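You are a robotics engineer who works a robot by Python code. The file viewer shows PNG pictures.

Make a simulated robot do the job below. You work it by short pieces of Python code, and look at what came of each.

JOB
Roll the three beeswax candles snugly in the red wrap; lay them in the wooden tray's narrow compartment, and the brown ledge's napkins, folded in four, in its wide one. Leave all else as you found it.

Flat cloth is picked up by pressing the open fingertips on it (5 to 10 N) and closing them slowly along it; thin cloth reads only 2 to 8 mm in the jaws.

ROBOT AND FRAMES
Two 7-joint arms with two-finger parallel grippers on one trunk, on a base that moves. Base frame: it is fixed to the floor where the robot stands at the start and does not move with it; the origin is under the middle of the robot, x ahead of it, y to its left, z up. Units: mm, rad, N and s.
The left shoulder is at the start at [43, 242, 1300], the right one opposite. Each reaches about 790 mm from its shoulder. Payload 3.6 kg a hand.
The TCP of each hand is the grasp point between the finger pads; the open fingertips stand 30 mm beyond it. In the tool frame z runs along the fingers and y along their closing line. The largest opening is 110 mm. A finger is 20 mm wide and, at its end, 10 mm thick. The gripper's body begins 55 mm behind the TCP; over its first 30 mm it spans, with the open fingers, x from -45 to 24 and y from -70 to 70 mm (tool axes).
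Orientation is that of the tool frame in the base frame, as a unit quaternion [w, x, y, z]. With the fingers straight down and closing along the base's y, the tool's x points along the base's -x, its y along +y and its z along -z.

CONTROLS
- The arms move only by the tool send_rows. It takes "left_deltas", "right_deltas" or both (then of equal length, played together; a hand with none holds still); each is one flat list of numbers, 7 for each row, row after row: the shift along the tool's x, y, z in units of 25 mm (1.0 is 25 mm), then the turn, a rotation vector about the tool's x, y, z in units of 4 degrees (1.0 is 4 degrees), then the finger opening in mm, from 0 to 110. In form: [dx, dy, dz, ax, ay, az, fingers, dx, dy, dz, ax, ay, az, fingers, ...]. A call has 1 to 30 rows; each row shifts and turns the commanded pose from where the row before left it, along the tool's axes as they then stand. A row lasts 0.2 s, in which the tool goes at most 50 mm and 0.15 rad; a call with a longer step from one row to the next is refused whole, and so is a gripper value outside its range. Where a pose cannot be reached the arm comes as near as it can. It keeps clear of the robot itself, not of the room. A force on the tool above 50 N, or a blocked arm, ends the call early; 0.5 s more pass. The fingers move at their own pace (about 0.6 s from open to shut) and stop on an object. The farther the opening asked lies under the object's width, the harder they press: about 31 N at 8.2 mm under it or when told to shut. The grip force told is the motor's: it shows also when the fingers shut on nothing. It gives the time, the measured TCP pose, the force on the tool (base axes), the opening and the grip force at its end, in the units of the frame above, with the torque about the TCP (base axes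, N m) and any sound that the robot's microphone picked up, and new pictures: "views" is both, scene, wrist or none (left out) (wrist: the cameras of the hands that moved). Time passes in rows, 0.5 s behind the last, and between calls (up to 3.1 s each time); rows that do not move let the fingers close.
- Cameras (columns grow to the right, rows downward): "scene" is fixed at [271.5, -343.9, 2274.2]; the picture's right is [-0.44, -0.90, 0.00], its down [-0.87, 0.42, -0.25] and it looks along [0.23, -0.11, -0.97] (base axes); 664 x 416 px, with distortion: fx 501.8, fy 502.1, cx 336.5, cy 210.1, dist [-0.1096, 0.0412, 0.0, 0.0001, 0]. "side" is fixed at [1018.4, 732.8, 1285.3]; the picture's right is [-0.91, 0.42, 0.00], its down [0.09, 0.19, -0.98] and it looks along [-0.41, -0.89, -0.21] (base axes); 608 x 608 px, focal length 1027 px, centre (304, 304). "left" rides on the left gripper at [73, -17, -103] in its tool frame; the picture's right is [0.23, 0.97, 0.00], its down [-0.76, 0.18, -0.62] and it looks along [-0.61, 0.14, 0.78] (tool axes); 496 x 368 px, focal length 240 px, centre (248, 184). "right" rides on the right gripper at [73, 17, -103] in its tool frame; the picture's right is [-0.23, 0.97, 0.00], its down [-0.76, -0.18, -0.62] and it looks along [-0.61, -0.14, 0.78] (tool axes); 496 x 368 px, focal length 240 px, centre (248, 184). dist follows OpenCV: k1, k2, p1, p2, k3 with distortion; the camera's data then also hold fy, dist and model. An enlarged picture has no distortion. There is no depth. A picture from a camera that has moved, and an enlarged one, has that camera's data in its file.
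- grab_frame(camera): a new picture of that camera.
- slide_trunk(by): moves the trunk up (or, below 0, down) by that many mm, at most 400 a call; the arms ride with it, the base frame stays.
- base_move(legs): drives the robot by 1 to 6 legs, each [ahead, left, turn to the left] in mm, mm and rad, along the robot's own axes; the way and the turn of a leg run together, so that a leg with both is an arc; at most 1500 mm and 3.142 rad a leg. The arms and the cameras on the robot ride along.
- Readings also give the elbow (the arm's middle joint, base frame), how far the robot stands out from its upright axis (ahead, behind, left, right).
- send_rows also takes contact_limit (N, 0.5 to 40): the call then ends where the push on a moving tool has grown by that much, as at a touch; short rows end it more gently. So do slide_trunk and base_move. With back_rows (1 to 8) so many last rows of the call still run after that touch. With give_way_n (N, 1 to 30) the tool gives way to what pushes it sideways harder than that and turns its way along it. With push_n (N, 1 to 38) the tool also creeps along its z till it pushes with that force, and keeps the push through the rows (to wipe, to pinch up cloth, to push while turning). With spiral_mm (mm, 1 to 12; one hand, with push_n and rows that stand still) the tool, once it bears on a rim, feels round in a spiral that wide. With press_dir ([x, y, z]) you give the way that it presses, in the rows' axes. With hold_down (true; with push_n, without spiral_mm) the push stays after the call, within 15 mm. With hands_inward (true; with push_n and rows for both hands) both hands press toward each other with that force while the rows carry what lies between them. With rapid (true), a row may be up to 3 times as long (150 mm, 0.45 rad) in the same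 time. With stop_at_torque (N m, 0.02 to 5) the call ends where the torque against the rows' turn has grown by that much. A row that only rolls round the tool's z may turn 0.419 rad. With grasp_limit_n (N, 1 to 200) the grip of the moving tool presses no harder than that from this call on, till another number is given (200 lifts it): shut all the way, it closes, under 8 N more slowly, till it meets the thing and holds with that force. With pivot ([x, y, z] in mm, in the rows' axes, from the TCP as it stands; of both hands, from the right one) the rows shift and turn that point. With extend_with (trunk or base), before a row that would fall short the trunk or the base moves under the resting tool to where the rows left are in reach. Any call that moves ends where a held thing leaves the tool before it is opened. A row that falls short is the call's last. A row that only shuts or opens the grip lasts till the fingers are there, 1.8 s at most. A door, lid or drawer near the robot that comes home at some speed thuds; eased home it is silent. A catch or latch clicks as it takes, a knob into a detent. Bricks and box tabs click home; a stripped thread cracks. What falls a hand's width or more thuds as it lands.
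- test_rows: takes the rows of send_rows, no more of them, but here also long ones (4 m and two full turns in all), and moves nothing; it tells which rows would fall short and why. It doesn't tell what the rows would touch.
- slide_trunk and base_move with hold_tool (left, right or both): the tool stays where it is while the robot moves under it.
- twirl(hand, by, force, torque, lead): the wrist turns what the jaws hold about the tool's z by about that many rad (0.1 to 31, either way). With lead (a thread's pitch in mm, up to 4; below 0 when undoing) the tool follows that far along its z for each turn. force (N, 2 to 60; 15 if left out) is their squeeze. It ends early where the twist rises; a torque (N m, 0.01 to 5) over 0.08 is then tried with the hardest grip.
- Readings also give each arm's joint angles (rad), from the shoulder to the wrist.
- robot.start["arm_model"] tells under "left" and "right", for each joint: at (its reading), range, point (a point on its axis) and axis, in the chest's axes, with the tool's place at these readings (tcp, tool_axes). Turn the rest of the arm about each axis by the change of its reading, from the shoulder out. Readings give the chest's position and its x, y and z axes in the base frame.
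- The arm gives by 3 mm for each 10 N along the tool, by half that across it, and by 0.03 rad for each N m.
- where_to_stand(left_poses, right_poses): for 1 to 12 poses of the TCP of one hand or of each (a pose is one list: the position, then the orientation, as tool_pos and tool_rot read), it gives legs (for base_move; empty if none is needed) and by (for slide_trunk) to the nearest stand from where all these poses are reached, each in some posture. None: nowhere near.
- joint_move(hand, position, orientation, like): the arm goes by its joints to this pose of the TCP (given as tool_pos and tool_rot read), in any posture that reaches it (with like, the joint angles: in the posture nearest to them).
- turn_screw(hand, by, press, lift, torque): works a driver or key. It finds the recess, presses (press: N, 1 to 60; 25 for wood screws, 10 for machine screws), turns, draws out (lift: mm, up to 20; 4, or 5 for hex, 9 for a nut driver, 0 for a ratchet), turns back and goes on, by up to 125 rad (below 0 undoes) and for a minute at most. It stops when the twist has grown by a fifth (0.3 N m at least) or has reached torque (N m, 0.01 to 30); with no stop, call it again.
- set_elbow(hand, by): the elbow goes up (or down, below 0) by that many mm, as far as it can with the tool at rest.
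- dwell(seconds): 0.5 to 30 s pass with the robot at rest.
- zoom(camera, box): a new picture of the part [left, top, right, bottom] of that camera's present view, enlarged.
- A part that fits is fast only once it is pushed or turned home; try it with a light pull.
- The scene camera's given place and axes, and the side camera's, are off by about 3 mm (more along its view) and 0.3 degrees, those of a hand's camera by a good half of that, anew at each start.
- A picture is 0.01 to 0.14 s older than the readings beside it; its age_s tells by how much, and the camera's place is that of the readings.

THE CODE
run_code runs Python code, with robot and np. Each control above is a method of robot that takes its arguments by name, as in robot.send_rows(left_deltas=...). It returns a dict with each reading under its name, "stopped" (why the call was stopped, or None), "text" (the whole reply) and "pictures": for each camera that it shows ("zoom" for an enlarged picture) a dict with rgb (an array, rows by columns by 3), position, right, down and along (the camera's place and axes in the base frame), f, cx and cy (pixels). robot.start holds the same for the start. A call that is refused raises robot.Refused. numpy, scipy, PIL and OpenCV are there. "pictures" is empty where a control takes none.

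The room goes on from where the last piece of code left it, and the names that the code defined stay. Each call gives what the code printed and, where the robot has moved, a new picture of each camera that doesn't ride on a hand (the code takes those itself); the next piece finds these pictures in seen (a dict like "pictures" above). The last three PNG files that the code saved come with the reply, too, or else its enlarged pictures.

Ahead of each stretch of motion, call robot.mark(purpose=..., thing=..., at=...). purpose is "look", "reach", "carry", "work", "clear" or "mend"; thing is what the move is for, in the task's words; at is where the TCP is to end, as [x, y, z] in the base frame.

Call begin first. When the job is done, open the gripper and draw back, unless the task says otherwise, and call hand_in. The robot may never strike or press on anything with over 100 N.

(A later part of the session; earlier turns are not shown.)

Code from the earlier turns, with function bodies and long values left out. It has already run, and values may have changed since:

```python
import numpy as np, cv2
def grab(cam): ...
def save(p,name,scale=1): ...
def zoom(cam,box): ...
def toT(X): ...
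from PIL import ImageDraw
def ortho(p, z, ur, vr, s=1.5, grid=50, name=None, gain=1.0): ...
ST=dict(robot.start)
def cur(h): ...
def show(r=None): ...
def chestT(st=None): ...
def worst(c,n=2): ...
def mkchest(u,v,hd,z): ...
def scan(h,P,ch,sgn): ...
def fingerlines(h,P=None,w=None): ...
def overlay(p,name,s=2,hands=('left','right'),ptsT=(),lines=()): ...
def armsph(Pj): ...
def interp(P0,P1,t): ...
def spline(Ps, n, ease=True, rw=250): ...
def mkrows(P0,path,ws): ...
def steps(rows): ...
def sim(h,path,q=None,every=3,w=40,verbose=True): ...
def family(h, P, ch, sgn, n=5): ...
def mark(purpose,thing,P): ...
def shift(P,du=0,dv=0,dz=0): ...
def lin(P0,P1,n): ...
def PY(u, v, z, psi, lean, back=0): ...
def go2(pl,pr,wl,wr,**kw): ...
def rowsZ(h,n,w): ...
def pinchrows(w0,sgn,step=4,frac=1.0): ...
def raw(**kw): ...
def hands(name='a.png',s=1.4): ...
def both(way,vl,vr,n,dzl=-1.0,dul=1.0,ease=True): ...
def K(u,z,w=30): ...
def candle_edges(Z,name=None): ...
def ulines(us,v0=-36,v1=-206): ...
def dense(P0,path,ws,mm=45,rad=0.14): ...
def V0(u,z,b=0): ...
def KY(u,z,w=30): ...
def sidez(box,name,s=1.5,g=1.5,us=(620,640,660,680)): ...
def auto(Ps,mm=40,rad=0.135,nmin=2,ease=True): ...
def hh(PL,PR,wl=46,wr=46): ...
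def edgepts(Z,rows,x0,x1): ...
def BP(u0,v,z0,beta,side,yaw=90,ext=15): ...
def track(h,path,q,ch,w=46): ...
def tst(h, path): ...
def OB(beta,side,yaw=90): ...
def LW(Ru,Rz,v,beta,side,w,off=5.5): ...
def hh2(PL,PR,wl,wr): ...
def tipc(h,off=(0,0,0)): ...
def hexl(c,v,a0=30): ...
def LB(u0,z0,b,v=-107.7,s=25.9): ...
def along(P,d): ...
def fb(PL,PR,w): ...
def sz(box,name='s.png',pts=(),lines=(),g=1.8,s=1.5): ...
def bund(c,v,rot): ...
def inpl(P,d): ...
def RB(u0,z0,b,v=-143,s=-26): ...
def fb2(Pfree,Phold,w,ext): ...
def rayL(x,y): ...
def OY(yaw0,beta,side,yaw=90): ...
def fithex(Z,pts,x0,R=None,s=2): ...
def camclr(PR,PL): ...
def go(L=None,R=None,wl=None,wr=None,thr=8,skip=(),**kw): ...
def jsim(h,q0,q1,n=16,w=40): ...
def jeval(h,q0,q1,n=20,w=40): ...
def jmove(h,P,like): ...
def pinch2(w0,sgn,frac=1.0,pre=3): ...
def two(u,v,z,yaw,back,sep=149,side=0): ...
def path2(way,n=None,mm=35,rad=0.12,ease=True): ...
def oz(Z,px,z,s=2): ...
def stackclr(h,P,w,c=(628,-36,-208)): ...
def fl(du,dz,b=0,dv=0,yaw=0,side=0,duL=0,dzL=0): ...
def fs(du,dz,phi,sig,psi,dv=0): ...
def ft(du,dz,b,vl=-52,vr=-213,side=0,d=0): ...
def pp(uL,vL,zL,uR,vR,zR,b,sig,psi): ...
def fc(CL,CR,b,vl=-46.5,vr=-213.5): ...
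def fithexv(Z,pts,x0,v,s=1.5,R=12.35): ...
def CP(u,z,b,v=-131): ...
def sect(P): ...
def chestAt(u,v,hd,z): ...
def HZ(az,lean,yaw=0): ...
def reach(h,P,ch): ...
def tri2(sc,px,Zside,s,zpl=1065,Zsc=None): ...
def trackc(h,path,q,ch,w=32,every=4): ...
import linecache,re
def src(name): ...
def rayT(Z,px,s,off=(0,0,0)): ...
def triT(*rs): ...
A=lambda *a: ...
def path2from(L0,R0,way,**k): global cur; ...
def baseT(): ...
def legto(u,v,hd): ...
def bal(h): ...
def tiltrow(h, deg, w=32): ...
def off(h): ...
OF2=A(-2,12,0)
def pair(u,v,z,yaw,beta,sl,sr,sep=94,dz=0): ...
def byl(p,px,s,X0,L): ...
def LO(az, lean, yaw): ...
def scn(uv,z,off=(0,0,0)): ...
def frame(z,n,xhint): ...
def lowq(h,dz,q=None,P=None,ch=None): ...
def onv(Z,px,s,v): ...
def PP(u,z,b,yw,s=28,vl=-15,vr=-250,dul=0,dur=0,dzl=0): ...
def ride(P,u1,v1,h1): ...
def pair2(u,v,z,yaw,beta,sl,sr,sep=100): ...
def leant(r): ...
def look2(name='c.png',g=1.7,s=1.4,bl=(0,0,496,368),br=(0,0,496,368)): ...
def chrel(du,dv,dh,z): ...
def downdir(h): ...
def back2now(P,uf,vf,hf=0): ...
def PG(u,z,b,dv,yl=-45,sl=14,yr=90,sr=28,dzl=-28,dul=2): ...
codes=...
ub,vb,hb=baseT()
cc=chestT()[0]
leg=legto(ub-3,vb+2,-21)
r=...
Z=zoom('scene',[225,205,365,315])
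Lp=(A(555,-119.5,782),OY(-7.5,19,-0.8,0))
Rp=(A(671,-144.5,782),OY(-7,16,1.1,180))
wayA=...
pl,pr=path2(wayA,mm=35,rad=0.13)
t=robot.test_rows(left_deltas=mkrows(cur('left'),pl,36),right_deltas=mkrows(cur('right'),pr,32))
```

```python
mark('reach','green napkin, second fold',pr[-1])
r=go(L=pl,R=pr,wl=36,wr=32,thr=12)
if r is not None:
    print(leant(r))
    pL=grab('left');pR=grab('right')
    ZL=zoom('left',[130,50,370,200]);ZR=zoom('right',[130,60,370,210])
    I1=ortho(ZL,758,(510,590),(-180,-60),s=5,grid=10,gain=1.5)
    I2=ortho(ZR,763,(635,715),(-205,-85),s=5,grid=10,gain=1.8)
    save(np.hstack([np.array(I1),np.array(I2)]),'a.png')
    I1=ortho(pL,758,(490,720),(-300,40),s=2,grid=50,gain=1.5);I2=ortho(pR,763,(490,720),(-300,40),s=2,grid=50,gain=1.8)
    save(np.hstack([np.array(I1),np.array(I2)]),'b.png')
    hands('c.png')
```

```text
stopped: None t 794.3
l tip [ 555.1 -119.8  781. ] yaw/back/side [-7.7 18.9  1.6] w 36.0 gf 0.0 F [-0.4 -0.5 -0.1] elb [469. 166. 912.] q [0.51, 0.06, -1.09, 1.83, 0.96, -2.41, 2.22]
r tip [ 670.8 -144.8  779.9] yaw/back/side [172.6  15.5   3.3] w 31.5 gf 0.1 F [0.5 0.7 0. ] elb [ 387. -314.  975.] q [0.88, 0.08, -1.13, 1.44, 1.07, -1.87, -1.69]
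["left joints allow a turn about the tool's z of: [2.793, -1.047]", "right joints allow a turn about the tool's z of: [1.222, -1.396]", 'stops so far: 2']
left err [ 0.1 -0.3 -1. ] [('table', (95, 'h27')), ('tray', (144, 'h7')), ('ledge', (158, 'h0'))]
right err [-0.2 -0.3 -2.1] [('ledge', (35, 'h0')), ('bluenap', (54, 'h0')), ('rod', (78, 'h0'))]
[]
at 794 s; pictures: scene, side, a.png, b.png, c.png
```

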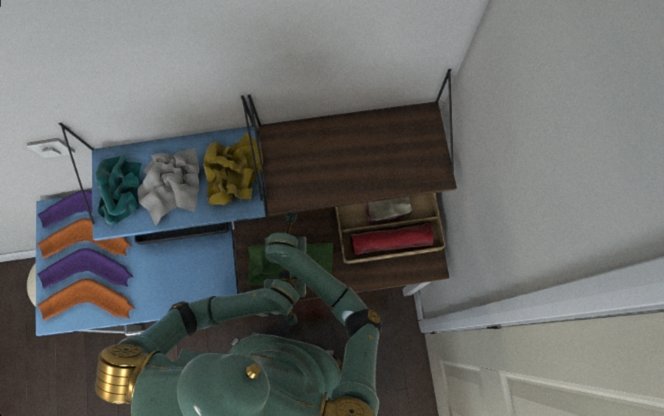

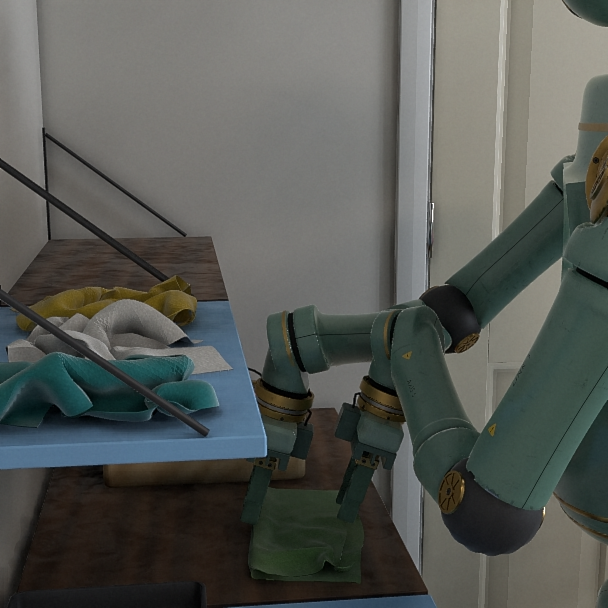

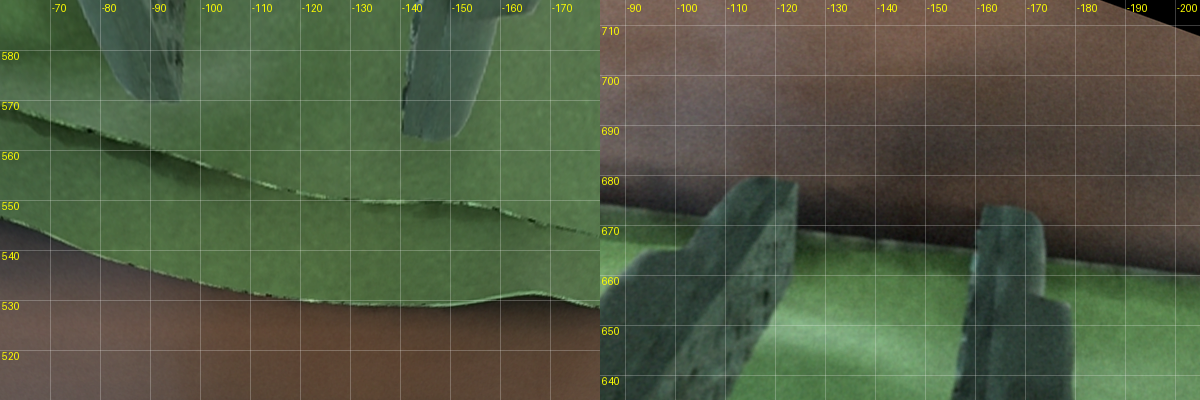

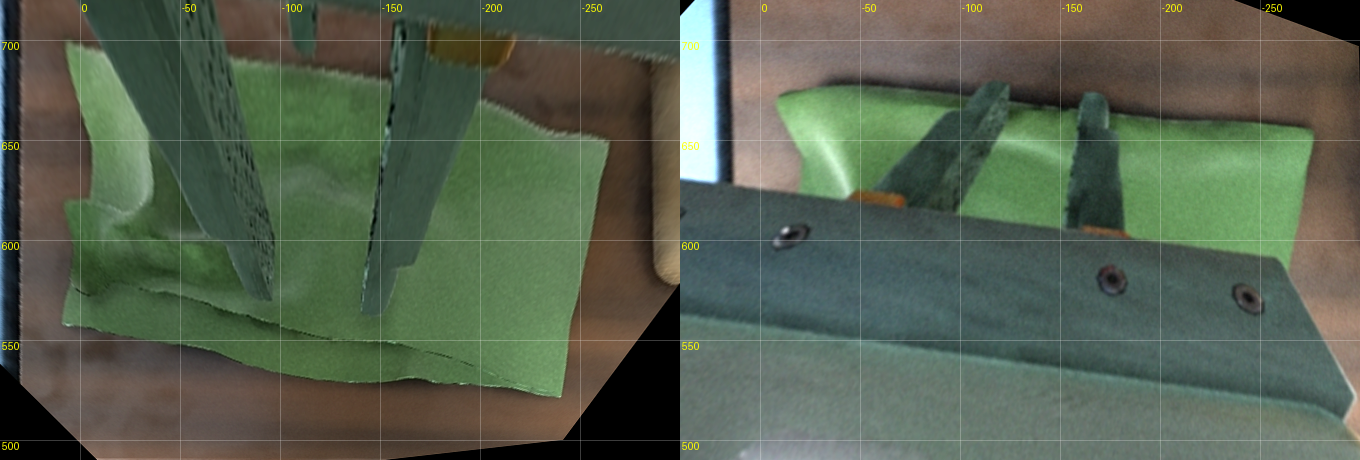

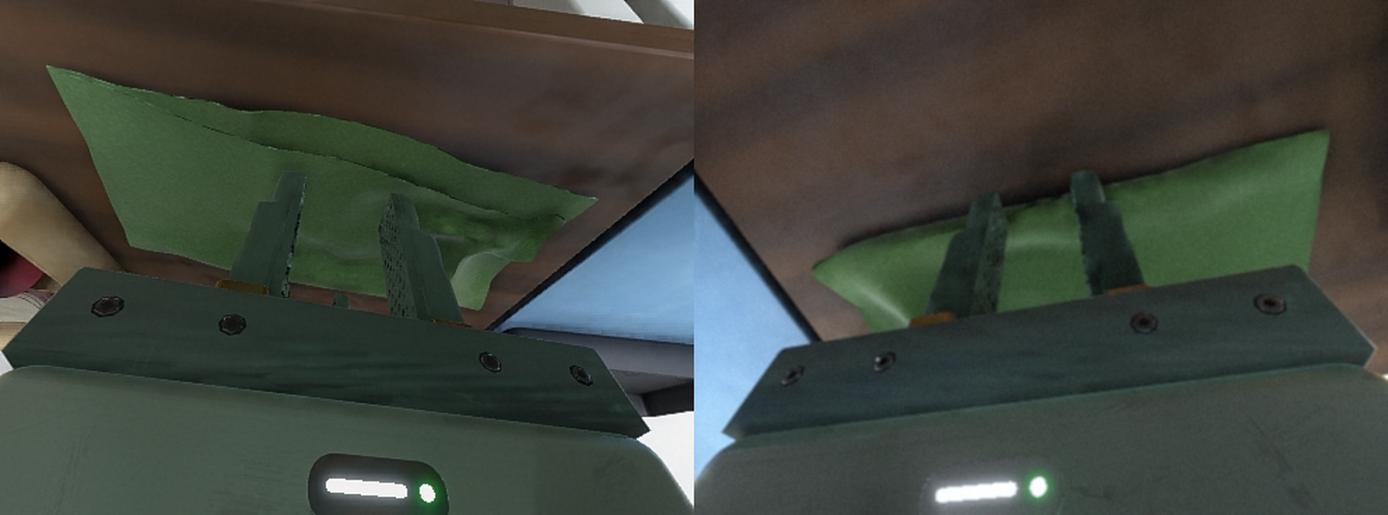

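```python
F0={h:toT(ST[h+'_force']) for h in('left','right')};T0={h:toT(ST[h+'_torque']) for h in('left','right')}
Lq=(A(554.5,-119.5,764.5),OY(-7.5,19,-0.8,0));Rq=(A(670,-144.5,764.5),OY(-6.5,16,1.1,180))
pl,pr=path2([(Lq,Rq)],mm=8)
mark('reach','green napkin, second fold',Rq)
r=go(L=pl,R=pr,wl=36,wr=32,thr=12)
if r is not None and r['stopped'] is None:
    r=raw(left_deltas=[0.,0,0,0,0,0,36.]*5,right_deltas=[0.,0,0,0,0,0,32.]*5,push_n=8)
    bal('left');bal('right')
    ZL=zoom('left',[130,50,370,200]);ZR=zoom('right',[130,60,370,210])
    save(np.hstack([ZL['rgb'],ZR['rgb']]),'c.png',1.4)
    Zs=sz([220,460,400,608],'b.png',g=2.0,s=1.5)
```

```text
stopped: None t 795.4
l tip [ 555.5 -119.1  764.7] yaw/back/side [-7.9 18.9  1.8] w 36.0 gf 0.1 F [-0.3 -0.3  0. ] elb [473. 170. 913.] q [0.52, 0.08, -1.12, 1.8, 0.91, -2.31, 2.2]
r tip [ 670.2 -144.1  765. ] yaw/back/side [172.8  15.9   3. ] w 31.8 gf 0.1 F [0.3 0.5 0.6] elb [ 384. -313.  972.] q [0.86, 0.09, -1.15, 1.42, 1.03, -1.8, -1.73]
["left joints allow a turn about the tool's z of: [2.793, -1.047]", "right joints allow a turn about the tool's z of: [1.222, -1.396]", 'stops so far: 2']
left err [1.  0.4 0.2] [('table', (79, 'h27')), ('tray', (138, 'h7')), ('ledge', (162, 'h0'))]
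right err [0.2 0.4 0.5] [('ledge', (45, 'h0')), ('bluenap', (64, 'h0')), ('table', (80, 'h27'))]
stopped: None t 796.5
l tip [ 556.8 -119.8  760.2] yaw/back/side [-7.8 18.9  2. ] w 36.0 gf 0.1 F [-2.  -0.5  8.1] elb [475. 172. 914.] q [0.53, 0.09, -1.13, 1.78, 0.9, -2.27, 2.18]
r tip [ 670.6 -144.3  763. ] yaw/back/side [172.8  16.    3.1] w 31.8 gf 0.2 F [-0.9 -0.3  7.8] elb [ 384. -313.  972.] q [0.86, 0.09, -1.15, 1.41, 1.02, -1.79, -1.74]
['stops so far: 2']
left F [-1.7 -0.   8.2] T [-0.1  0.1 -0. ] offset along tool y (mm) -8.6 tool y [0.1 1.  0. ]
right F [-1.4 -1.   7.8] T [-0. -0.  0.] offset along tool y (mm) -4.0 tool y [-0.1 -1.   0. ]
at 797 s; pictures: scene, side, c.png, b.png
```

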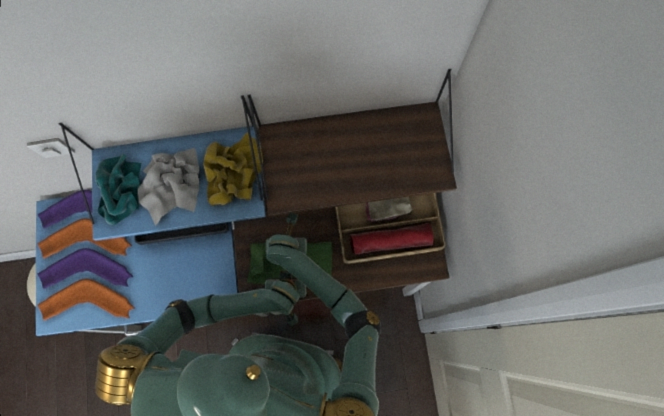

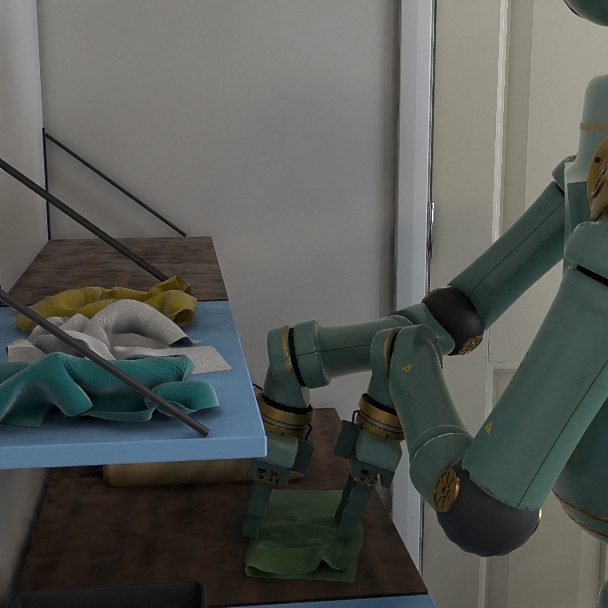

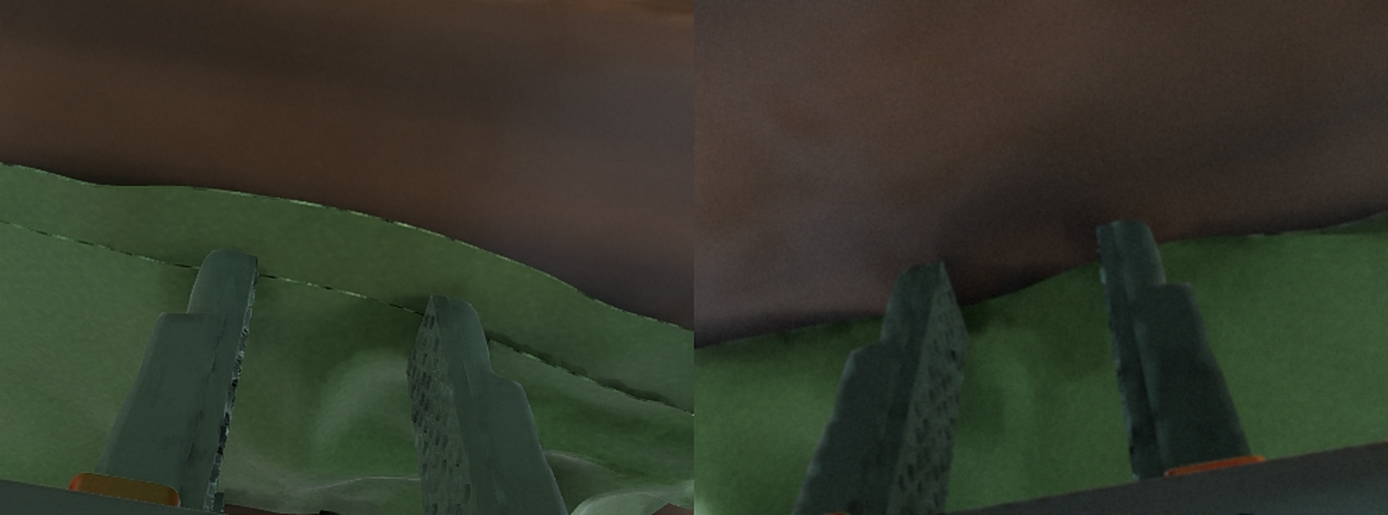

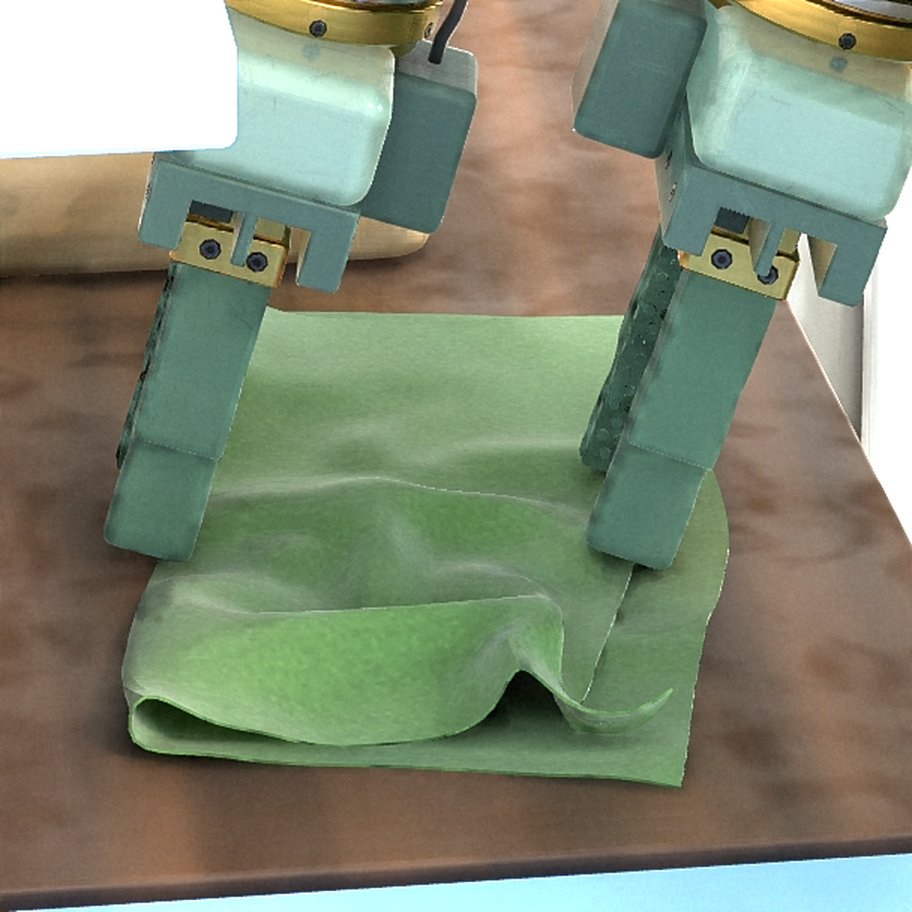

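```python
ZR=zoom('right',[170,90,350,210]);ZL=zoom('left',[150,80,330,200])
I1=ortho(ZL,758,(515,585),(-170,-70),s=6,grid=10,gain=1.8)
I2=ortho(ZR,762,(630,700),(-195,-95),s=6,grid=10,gain=2.4)
def mk(I,h,ur,vr,w,s=6):
    d=ImageDraw.Draw(I);P=cur(h)
    for sg in(-1,1):
        pts=[P[0]+P[1]@A(x,sg*y,0) for x,y in((-10,w/2),(10,w/2),(10,w/2+10),(-10,w/2+10),(-10,w/2))]
        d.line([((vr[1]-p[1])*s,(ur[1]-p[0])*s) for p in pts],fill=(255,0,0))
    return np.array(I)
save(np.hstack([mk(I1,'left',(515,585),(-170,-70),36),mk(I2,'right',(630,700),(-195,-95),32)]),'a.png')
Zs=sz([230,540,300,600],'b.png',g=2.2,s=1.3)
```

```text
at 797 s; pictures: a.png, b.png
```

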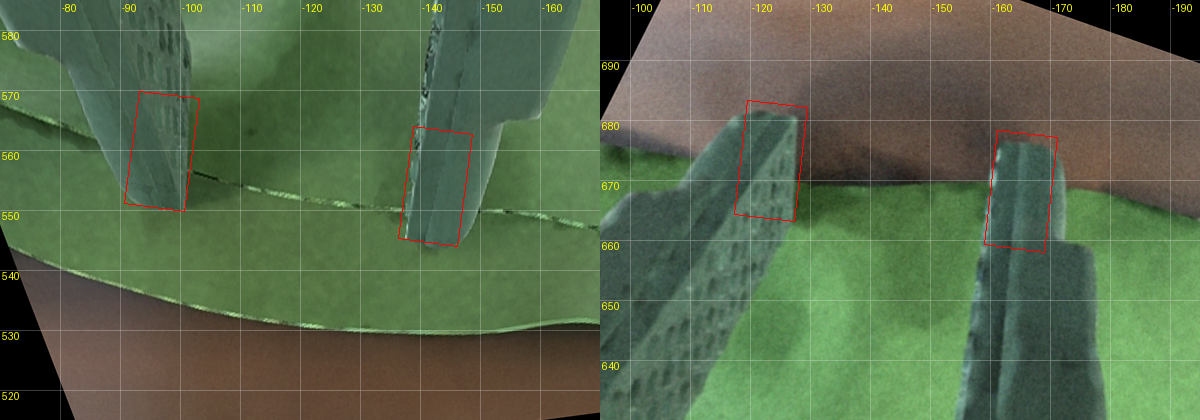

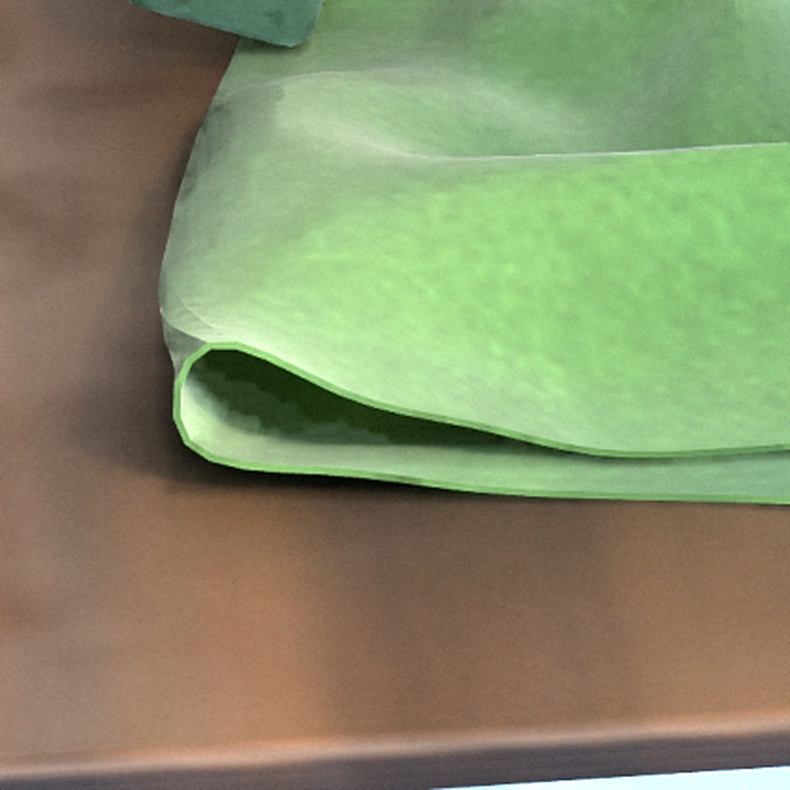

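```python
ld=tiltrow('left',-0.3,36)+pinch2(36,0,pre=0)
rd=tiltrow('right',-0.12,32)+[0.,0,0,0,0,0,32.]+pinch2(32,0,pre=0)
print(len(ld),len(rd))
mark('work','green napkin, second fold',cur('right'))
r=raw(left_deltas=ld,right_deltas=rd,push_n=8)
ZL=zoom('left',[130,50,370,200]);ZR=zoom('right',[130,60,370,210])
save(np.clip(np.hstack([ZL['rgb'],ZR['rgb']])*1.6,0,255).astype(np.uint8),'c.png',1.4)
Zs=sz([220,460,400,608],'b.png',g=2.0,s=1.5)
```

```text
70 70
stopped: None t 804.7
l tip [ 557.8 -119.4  760.1] yaw/back/side [-7.5 19.   1.8] w 3.8 gf 5.0 F [-0.8  1.3  7.9] elb [475. 171. 914.] q [0.53, 0.09, -1.13, 1.78, 0.89, -2.27, 2.18]
r tip [ 671.8 -143.4  763.1] yaw/back/side [173.   16.    2.7] w 1.8 gf 31.8 F [-0.5  1.2  7. ] elb [ 384. -312.  972.] q [0.86, 0.08, -1.15, 1.4, 1.02, -1.78, -1.74]
['stops so far: 2']
at 805 s; pictures: scene, side, c.png, b.png
```

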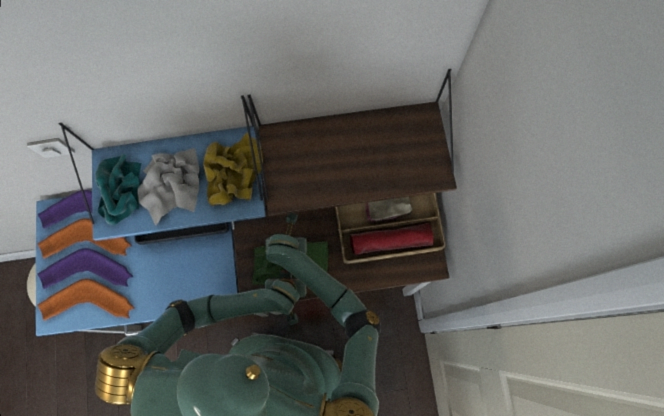

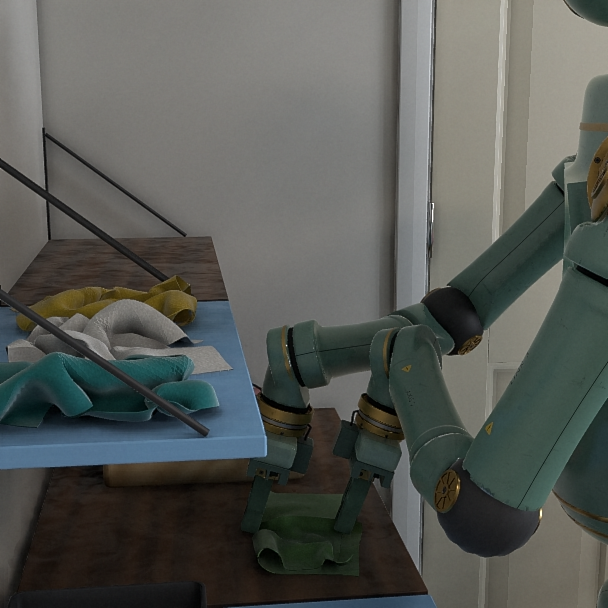

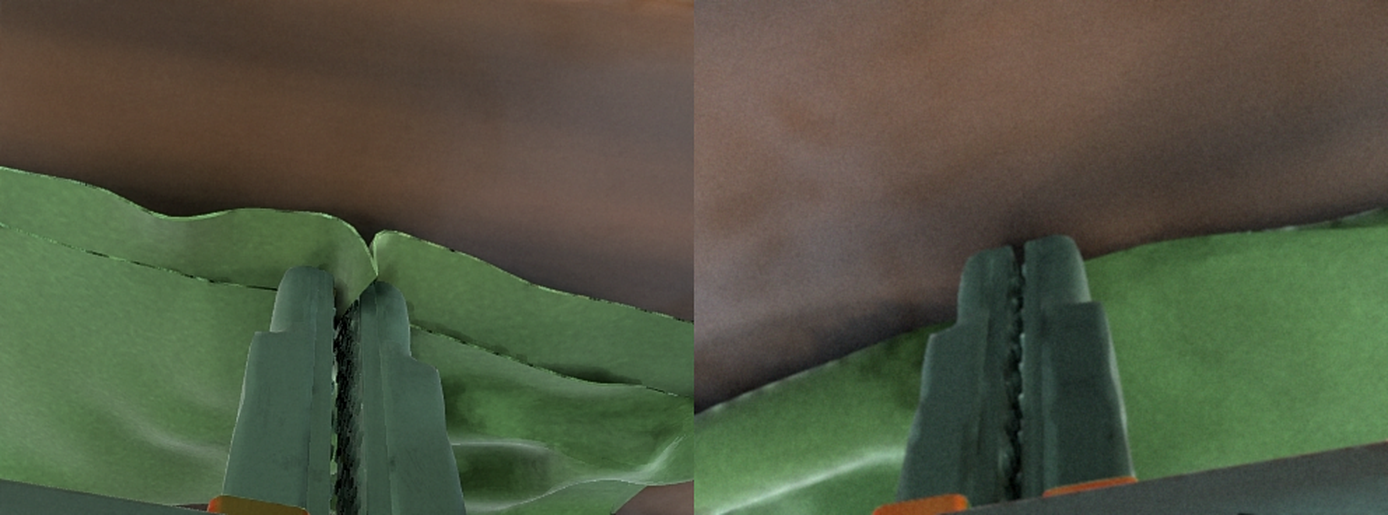

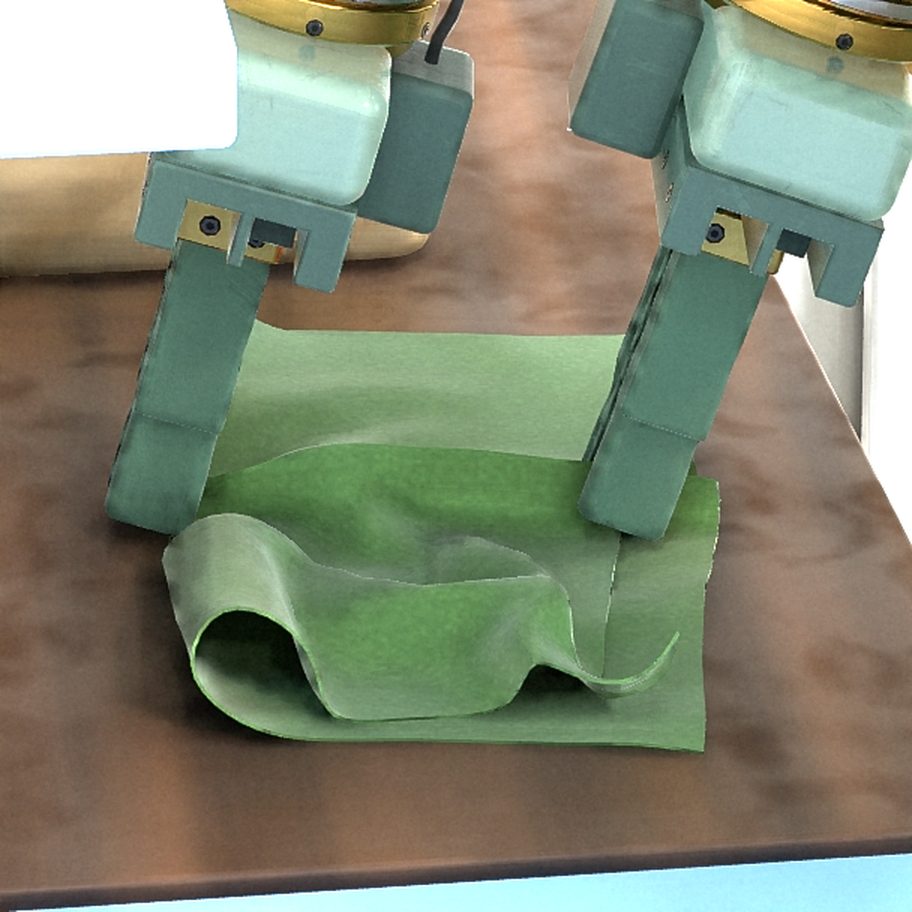

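```python
r=raw(left_deltas=[0.]*14,right_deltas=[0.]*14)
ZR=zoom('right',[205,100,295,190]);ZL=zoom('left',[205,100,295,190])
save(np.clip(np.hstack([ZL['rgb'],ZR['rgb']])*2.2,0,255).astype(np.uint8),'c.png',1.4)
Zs=sz([230,505,300,575],'b.png',g=2.2,s=1.3)
pR=grab('right');pL=grab('left')
I1=ortho(pL,760,(490,720),(-300,40),s=2,grid=50,gain=1.7);I2=ortho(pR,765,(490,720),(-300,40),s=2,grid=50,gain=2)
save(np.hstack([np.array(I1),np.array(I2)]),'a.png')
```

```text
stopped: None t 805.2
l tip [ 557.8 -119.4  760.1] yaw/back/side [-7.5 19.   1.8] w 3.8 gf 4.4 F [-0.6  1.3  8. ] elb [475. 171. 914.] q [0.53, 0.09, -1.13, 1.78, 0.89, -2.27, 2.18]
r tip [ 671.8 -143.4  763.1] yaw/back/side [173.   16.    2.7] w 1.8 gf 31.1 F [-0.4  1.3  6.9] elb [ 384. -312.  972.] q [0.86, 0.08, -1.15, 1.4, 1.02, -1.78, -1.74]
['stops so far: 2']
at 805 s; pictures: scene, side, c.png, b.png, a.png
```

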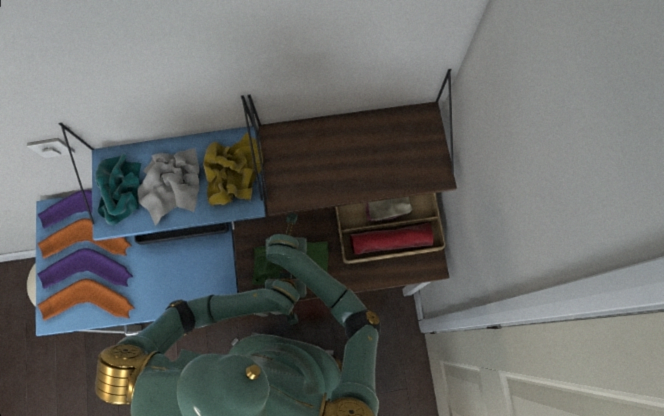

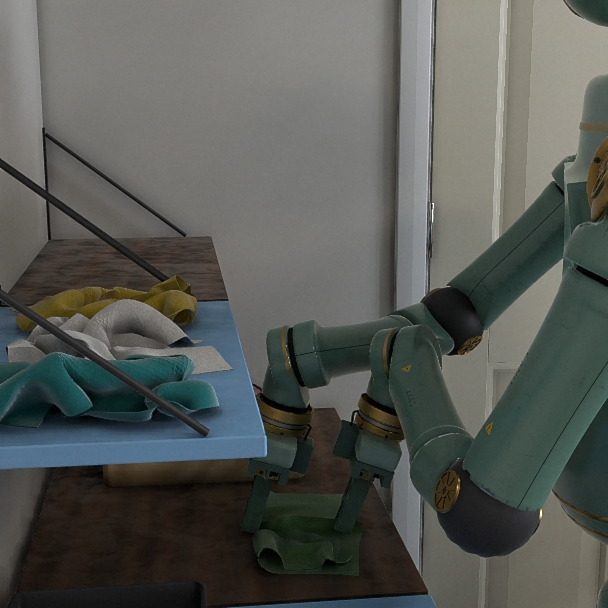

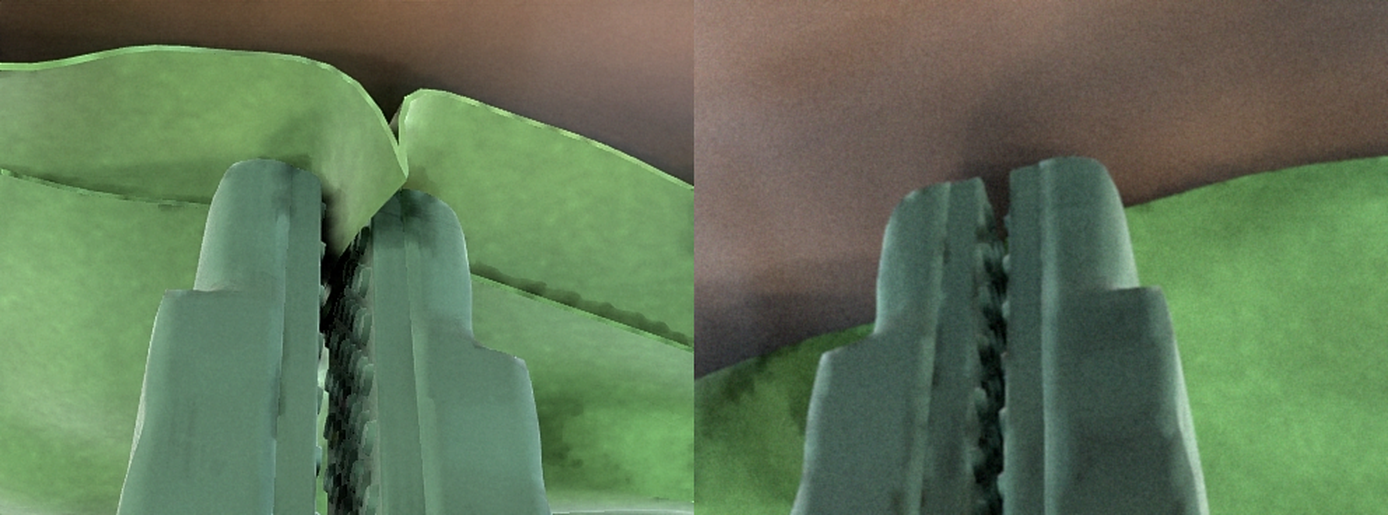

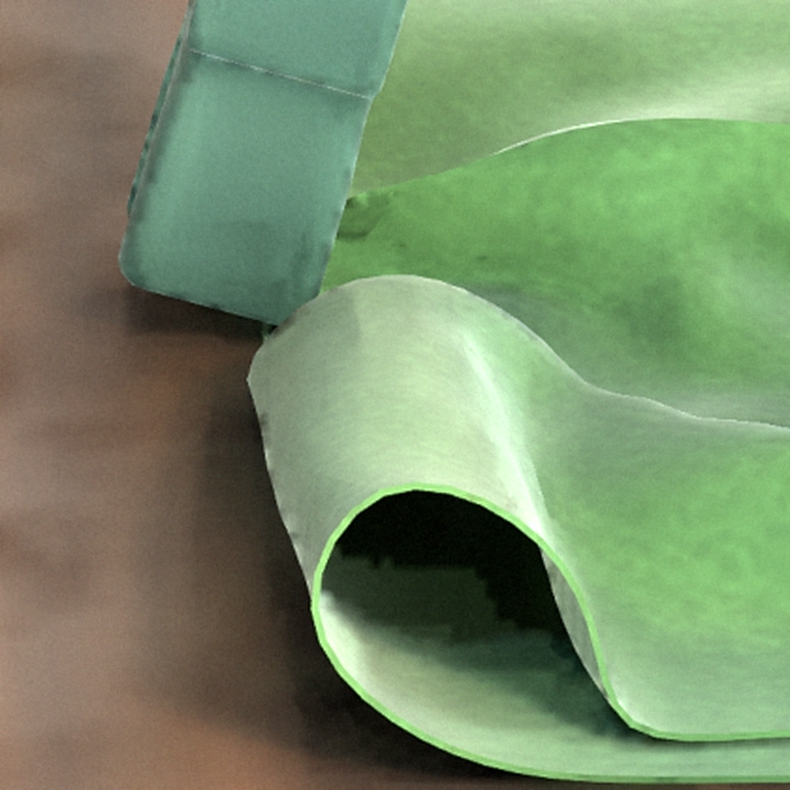

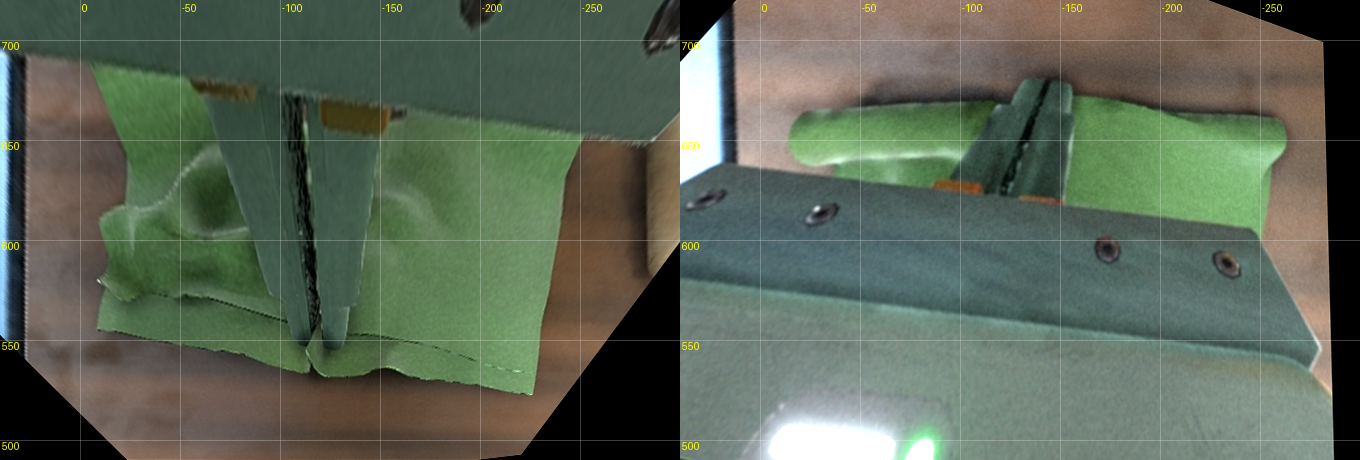

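```python
r=raw(left_deltas=[0.,0,0,0,0,0,7.]+[0.]*21)
ZL=zoom('left',[205,100,295,190])
save(np.clip(ZL['rgb']*2.2,0,255).astype(np.uint8),'c.png',1.4)
print(r['text'][:900])
```

```text
stopped: None t 806.8
l tip [ 557.7 -119.6  760.4] yaw/back/side [-7.7 18.9  1.8] w 2.2 gf 26.3 F [ 0.1 -0.5  0.5] elb [475. 171. 914.] q [0.53, 0.09, -1.13, 1.78, 0.89, -2.28, 2.18]
r tip [ 672.  -143.4  763.1] yaw/back/side [173.   15.9   2.6] w 1.8 gf 31.0 F [-0.9  1.6  7.3] elb [ 384. -312.  972.] q [0.86, 0.08, -1.15, 1.4, 1.02, -1.78, -1.74]
['stops so far: 2']
time: 806.8
left_tool_pos: [486.5, -278.8, 788.8]
left_tool_rot: [0.162, 0.213, 0.963, -0.03]
left_force: [-0.1, -0.5, 0.5]
left_mean force: [-0.19, -0.36, 0.46]
left_torque: [0.01, -0.06, 0.01]
left_grip_width: 2.2
left_finger_force: 26.3
left_joint angles: [0.527, 0.087, -1.126, 1.78, 0.89, -2.276, 2.178]
left_elbow: [504.1, 19.0, 913.9]
right_tool_pos: [589.7, -336.1, 791.9]
right_tool_rot: [0.035, 0.968, -0.208, 0.136]
right_force: [-0.4, 1.8, 7.3]
right_mean force: [-0.39, 1.82, 7.15]
right_torque: [-0.06, 0.12, -0.06]
right_grip_width: 1.8
right_finger_force: 31.0
right_joint angles: [0.864, 0.084, -1.152, 1.405, 1.025, -1.785, -1.737]
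right_elbow: [272.0, -414.0, 972.1]
left joints allow a turn about the tool's z of: [2.793, -1.222]
trunk travel left (down, up): [-314.0, 449.0]
robot x, y, heading: [197.4, -48.8, -0.67]
stands out: [550.0, 310.0, 310.0, 310.0]
chest position: [235
at 807 s; pictures: scene, side, c.png
```

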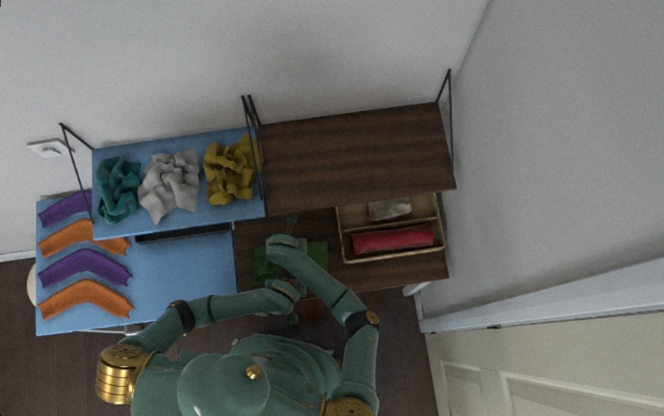

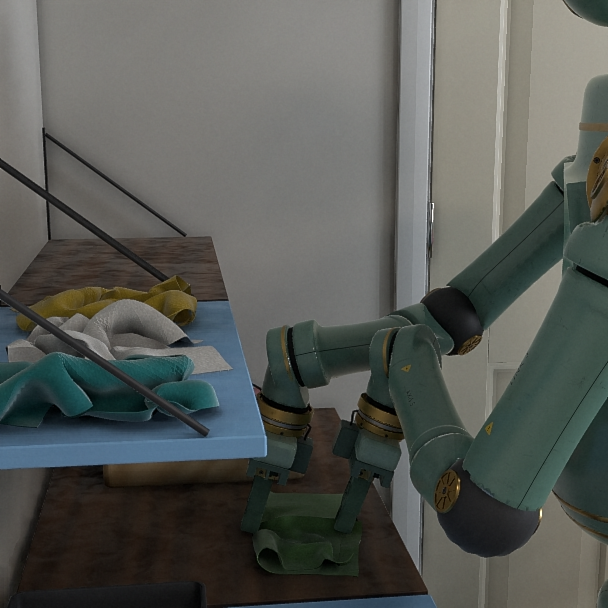

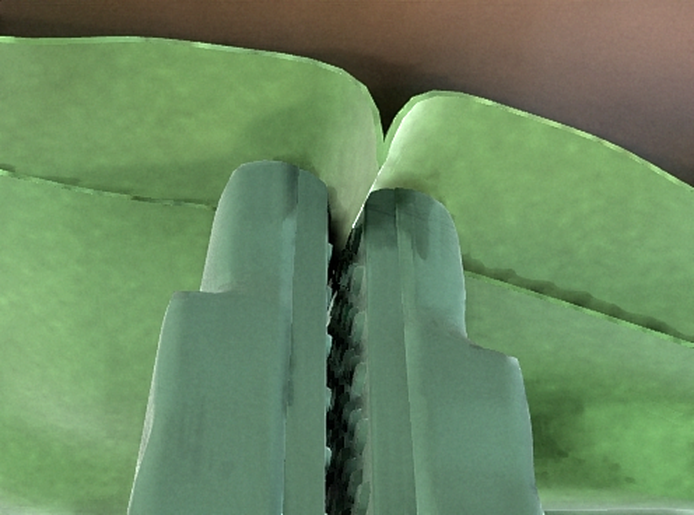

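```python
print([ (j['range']) for j in (robot.start['arm_model']['left']['joints'] if 'joints' in robot.start['arm_model']['left'] else [])] or robot.start['arm_model']['left'])
L0,R0=cur('left'),cur('right');d=R0[0]-(L0[0]-OF2);print('mid',(R0[0]+L0[0]-OF2)/2,np.linalg.norm(d),np.degrees(np.arctan2(d[1],d[0])),d)
S=110
CW=[(613,-139,790,-8,0,19,16,S+1),(596,-150,825,-22,0,20,15,S),(580,-172,860,-42,1,21,14,S),(574,-203,895,-65,5,22,14,S),(580,-240,920,-81,12,23,14,S),(597,-278,936,-88,21,24,14,S),(625,-312,946,-90,33,26,14,S)]
a1,b1=path2([pair(*c) for c in CW],mm=25,rad=0.09);print(len(a1),min(hh2(x,y,4,4)[0] for x,y in zip(a1,b1)))
ql=trackc('left',a1,np.array(ST['left_joint angles']),chestT(),w=4,every=2);qr=trackc('right',b1,np.array(ST['right_joint angles']),chestT(),w=4,every=3)
```

```text
{'at': [2.04797, 0.04817, -1.72927, 1.48807, -1.69733, 1.78338, -2.30471], 'range': [[-1.15192, 2.96706], [-0.40143, 2.56563], [-2.56563, 2.56563], [0.03491, 2.51327], [-2.86234, 2.86234], [-2.86234, 2.86234], [-3.00197, 3.00197]], 'point': [[19.5, 173.9, 0.2], [19.5, 242.0, 0.2], [102.5, 246.5, 43.2], [299.6, 228.3, 140.0], [342.4, 141.8, 146.3], [379.2, -49.9, 130.7], [382.5, -50.0, 75.8]], 'axis': [[0.0, -1.0, 0.0002], [-0.4597, 0.0002, 0.8881], [-0.8871, -0.0483, -0.4591], [0.4472, 0.1574, -0.8805], [-0.1877, 0.979, 0.0797], [0.6085, 0.5838, 0.5375], [-0.0607, 0.001, 0.9982]], 'slides': [False, False, False, False, False, False, False], 'tcp': [390.7, -50.1, -59.0], 'tool_axes': [[-0.9981, -0.0052, -0.0607], [-0.0051, 1.0, -0.0013], [0.0607, -0.001, -0.9982]]}
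mid [ 615.8 -137.5  761.8] 112.87756006395338 -6.0027064523082805 [112.2 -11.8   2.7]
27 19
0 [ 557. -120.  771.] e0 elb [472. 170. 913.] [0.52, 0.08, -1.1, 1.81, 0.92, -2.32, 2.19]
2 [ 556. -119.  792.] e0 elb [467. 167. 911.] [0.5, 0.06, -1.06, 1.87, 0.97, -2.43, 2.2]
4 [ 549. -118.  810.] e0 elb [468. 170. 911.] [0.5, 0.08, -1.06, 1.95, 1.03, -2.5, 2.15]
6 [ 542. -117.  828.] e0 elb [473. 175. 913.] [0.51, 0.09, -1.07, 2.03, 1.1, -2.54, 2.07]
8 [ 539. -119.  844.] e0 elb [483. 177. 917.] [0.55, 0.11, -1.07, 2.09, 1.17, -2.56, 1.97]
10 [ 537. -123.  859.] e0 elb [497. 179. 924.] [0.59, 0.13, -1.07, 2.13, 1.25, -2.55, 1.85]
12 [ 540. -129.  875.] e0 elb [512. 177. 932.] [0.65, 0.14, -1.07, 2.15, 1.31, -2.53, 1.7]
14 [ 546. -137.  890.] e0 elb [527. 173. 943.] [0.7, 0.15, -1.06, 2.14, 1.37, -2.49, 1.53]
16 [ 554. -150.  904.] e0 elb [539. 165. 953.] [0.76, 0.14, -1.05, 2.12, 1.38, -2.45, 1.34]
18 [ 566. -168.  917.] e0 elb [548. 152. 963.] [0.81, 0.11, -1.04, 2.07, 1.36, -2.4, 1.14]
20 [ 581. -193.  929.] e0 elb [554. 136. 974.] [0.86, 0.07, -1.05, 2.0, 1.27, -2.32, 0.95]
22 [ 597. -216.  938.] e0 elb [560. 123. 985.] [0.91, 0.04, -1.08, 1.93, 1.15, -2.22, 0.8]
24 [ 611. -233.  943.] e0 elb [565. 116. 993.] [0.95, 0.02, -1.13, 1.88, 1.02, -2.12, 0.71]
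26 [ 623. -245.  946.] e0 elb [ 570.  113. 1000.] [0.98, 0.02, -1.17, 1.84, 0.93, -2.04, 0.65]
left min [('ledge', (54, 'h25', 26)), ('table', (85, 'h27', 0)), ('bluenap', (86, 'a9', 26))]
0 [ 671. -144.  772.] e0 elb [ 384. -314.  974.] [0.87, 0.09, -1.14, 1.43, 1.05, -1.82, -1.72]
3 [ 663. -151.  801.] e0 elb [ 383. -321.  975.] [0.87, 0.11, -1.09, 1.53, 1.13, -1.98, -1.56]
6 [ 645. -173.  828.] e0 elb [ 376. -331.  973.] [0.85, 0.14, -1.03, 1.65, 1.25, -2.21, -1.25]
9 [ 627. -199.  852.] e0 elb [ 370. -343.  973.] [0.84, 0.18, -0.97, 1.76, 1.42, -2.45, -0.89]
12 [ 610. -226.  875.] e0 elb [ 366. -368.  983.] [0.87, 0.26, -0.95, 1.86, 1.63, -2.62, -0.47]
15 [ 596. -255.  897.] e0 elb [ 363. -404. 1007.] [0.96, 0.38, -0.99, 1.94, 1.79, -2.66, -0.12]
18 [ 589. -288.  917.] e0 elb [ 347. -433. 1020.] [0.98, 0.49, -0.96, 2.04, 1.8, -2.62, 0.08]
21 [ 597. -328.  934.] e0 elb [ 320. -443. 1010.] [0.89, 0.55, -0.81, 2.1, 1.61, -2.54, 0.02]
24 [ 613. -355.  943.] e0 elb [ 297. -442.  993.] [0.78, 0.57, -0.68, 2.12, 1.33, -2.32, -0.21]
26 [ 625. -367.  946.] e0 elb [ 288. -444.  990.] [0.75, 0.58, -0.64, 2.12, 1.19, -2.17, -0.31]
right min [('ledge', (24, 'h3', 7)), ('bluenap', (52, 'h0', 3)), ('rod', (78, 'h0', 2))]
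at 807 s; pictures: none, as the robot has not moved
```

```python
CW=[(611,-139,790,-8,0,19,16,S+1),(590,-150,825,-22,0,20,15,S),(572,-172,860,-42,1,21,14,S),(568,-203,895,-65,5,22,14,S),(578,-240,920,-81,12,23,14,S),(597,-278,936,-88,21,24,14,S),(625,-312,946,-90,33,26,14,S)]
pl,pr=path2([pair(*c) for c in CW[:2]],mm=13,rad=0.06);print(len(pl))
t=robot.test_rows(left_deltas=mkrows(cur('left'),pl,0),right_deltas=mkrows(cur('right'),pr,0));print(t['text'][:300])
sim('right',pr,w=4,verbose=False)
if 'every row' in t['text']:
    mark('work','green napkin, second fold',pr[-1])
    r=go(L=pl,R=pr,wl=0,wr=0,thr=20)
    if r is not None: print(leant(r))
look2('c.png')
Zs=sz([210,430,420,608],'b.png',g=2.0,s=1.5)
```

```text
8
every row is in reach
right min [('ledge', (31, 'h3', 7)), ('bluenap', (55, 'h0', 3)), ('rod', (80, 'h0', 3)), ('table', (86, 'h27', 0))]
stopped: None t 809.1
l tip [ 536.9 -116.8  821.3] yaw/back/side [-23.2  18.2   8. ] w 2.2 gf 25.9 F [ 0.5 -0.4 -0.1] elb [469. 177. 910.] q [0.5, 0.1, -1.08, 2.03, 1.07, -2.52, 2.09]
r tip [ 641.  -171.7  821.2] yaw/back/side [157.3  14.1   6. ] w 1.5 gf 30.7 F [-0.1  0.6  0.2] elb [ 373. -334.  970.] q [0.84, 0.16, -1.05, 1.67, 1.23, -2.19, -1.27]
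["left joints allow a turn about the tool's z of: [2.967, -1.047]", "right joints allow a turn about the tool's z of: [1.571, -1.745]", 'stops so far: 2']
left err [-0.1  0.6 -3.7] [('table', (104, 'a9')), ('ledge', (168, 'h6')), ('bluenap', (180, 'h0'))]
right err [-0.  -1.1 -3.8] [('ledge', (35, 'h3')), ('bluenap', (68, 'h0')), ('rod', (94, 'h0'))]
[]
at 809 s; pictures: scene, side, c.png, b.png
```

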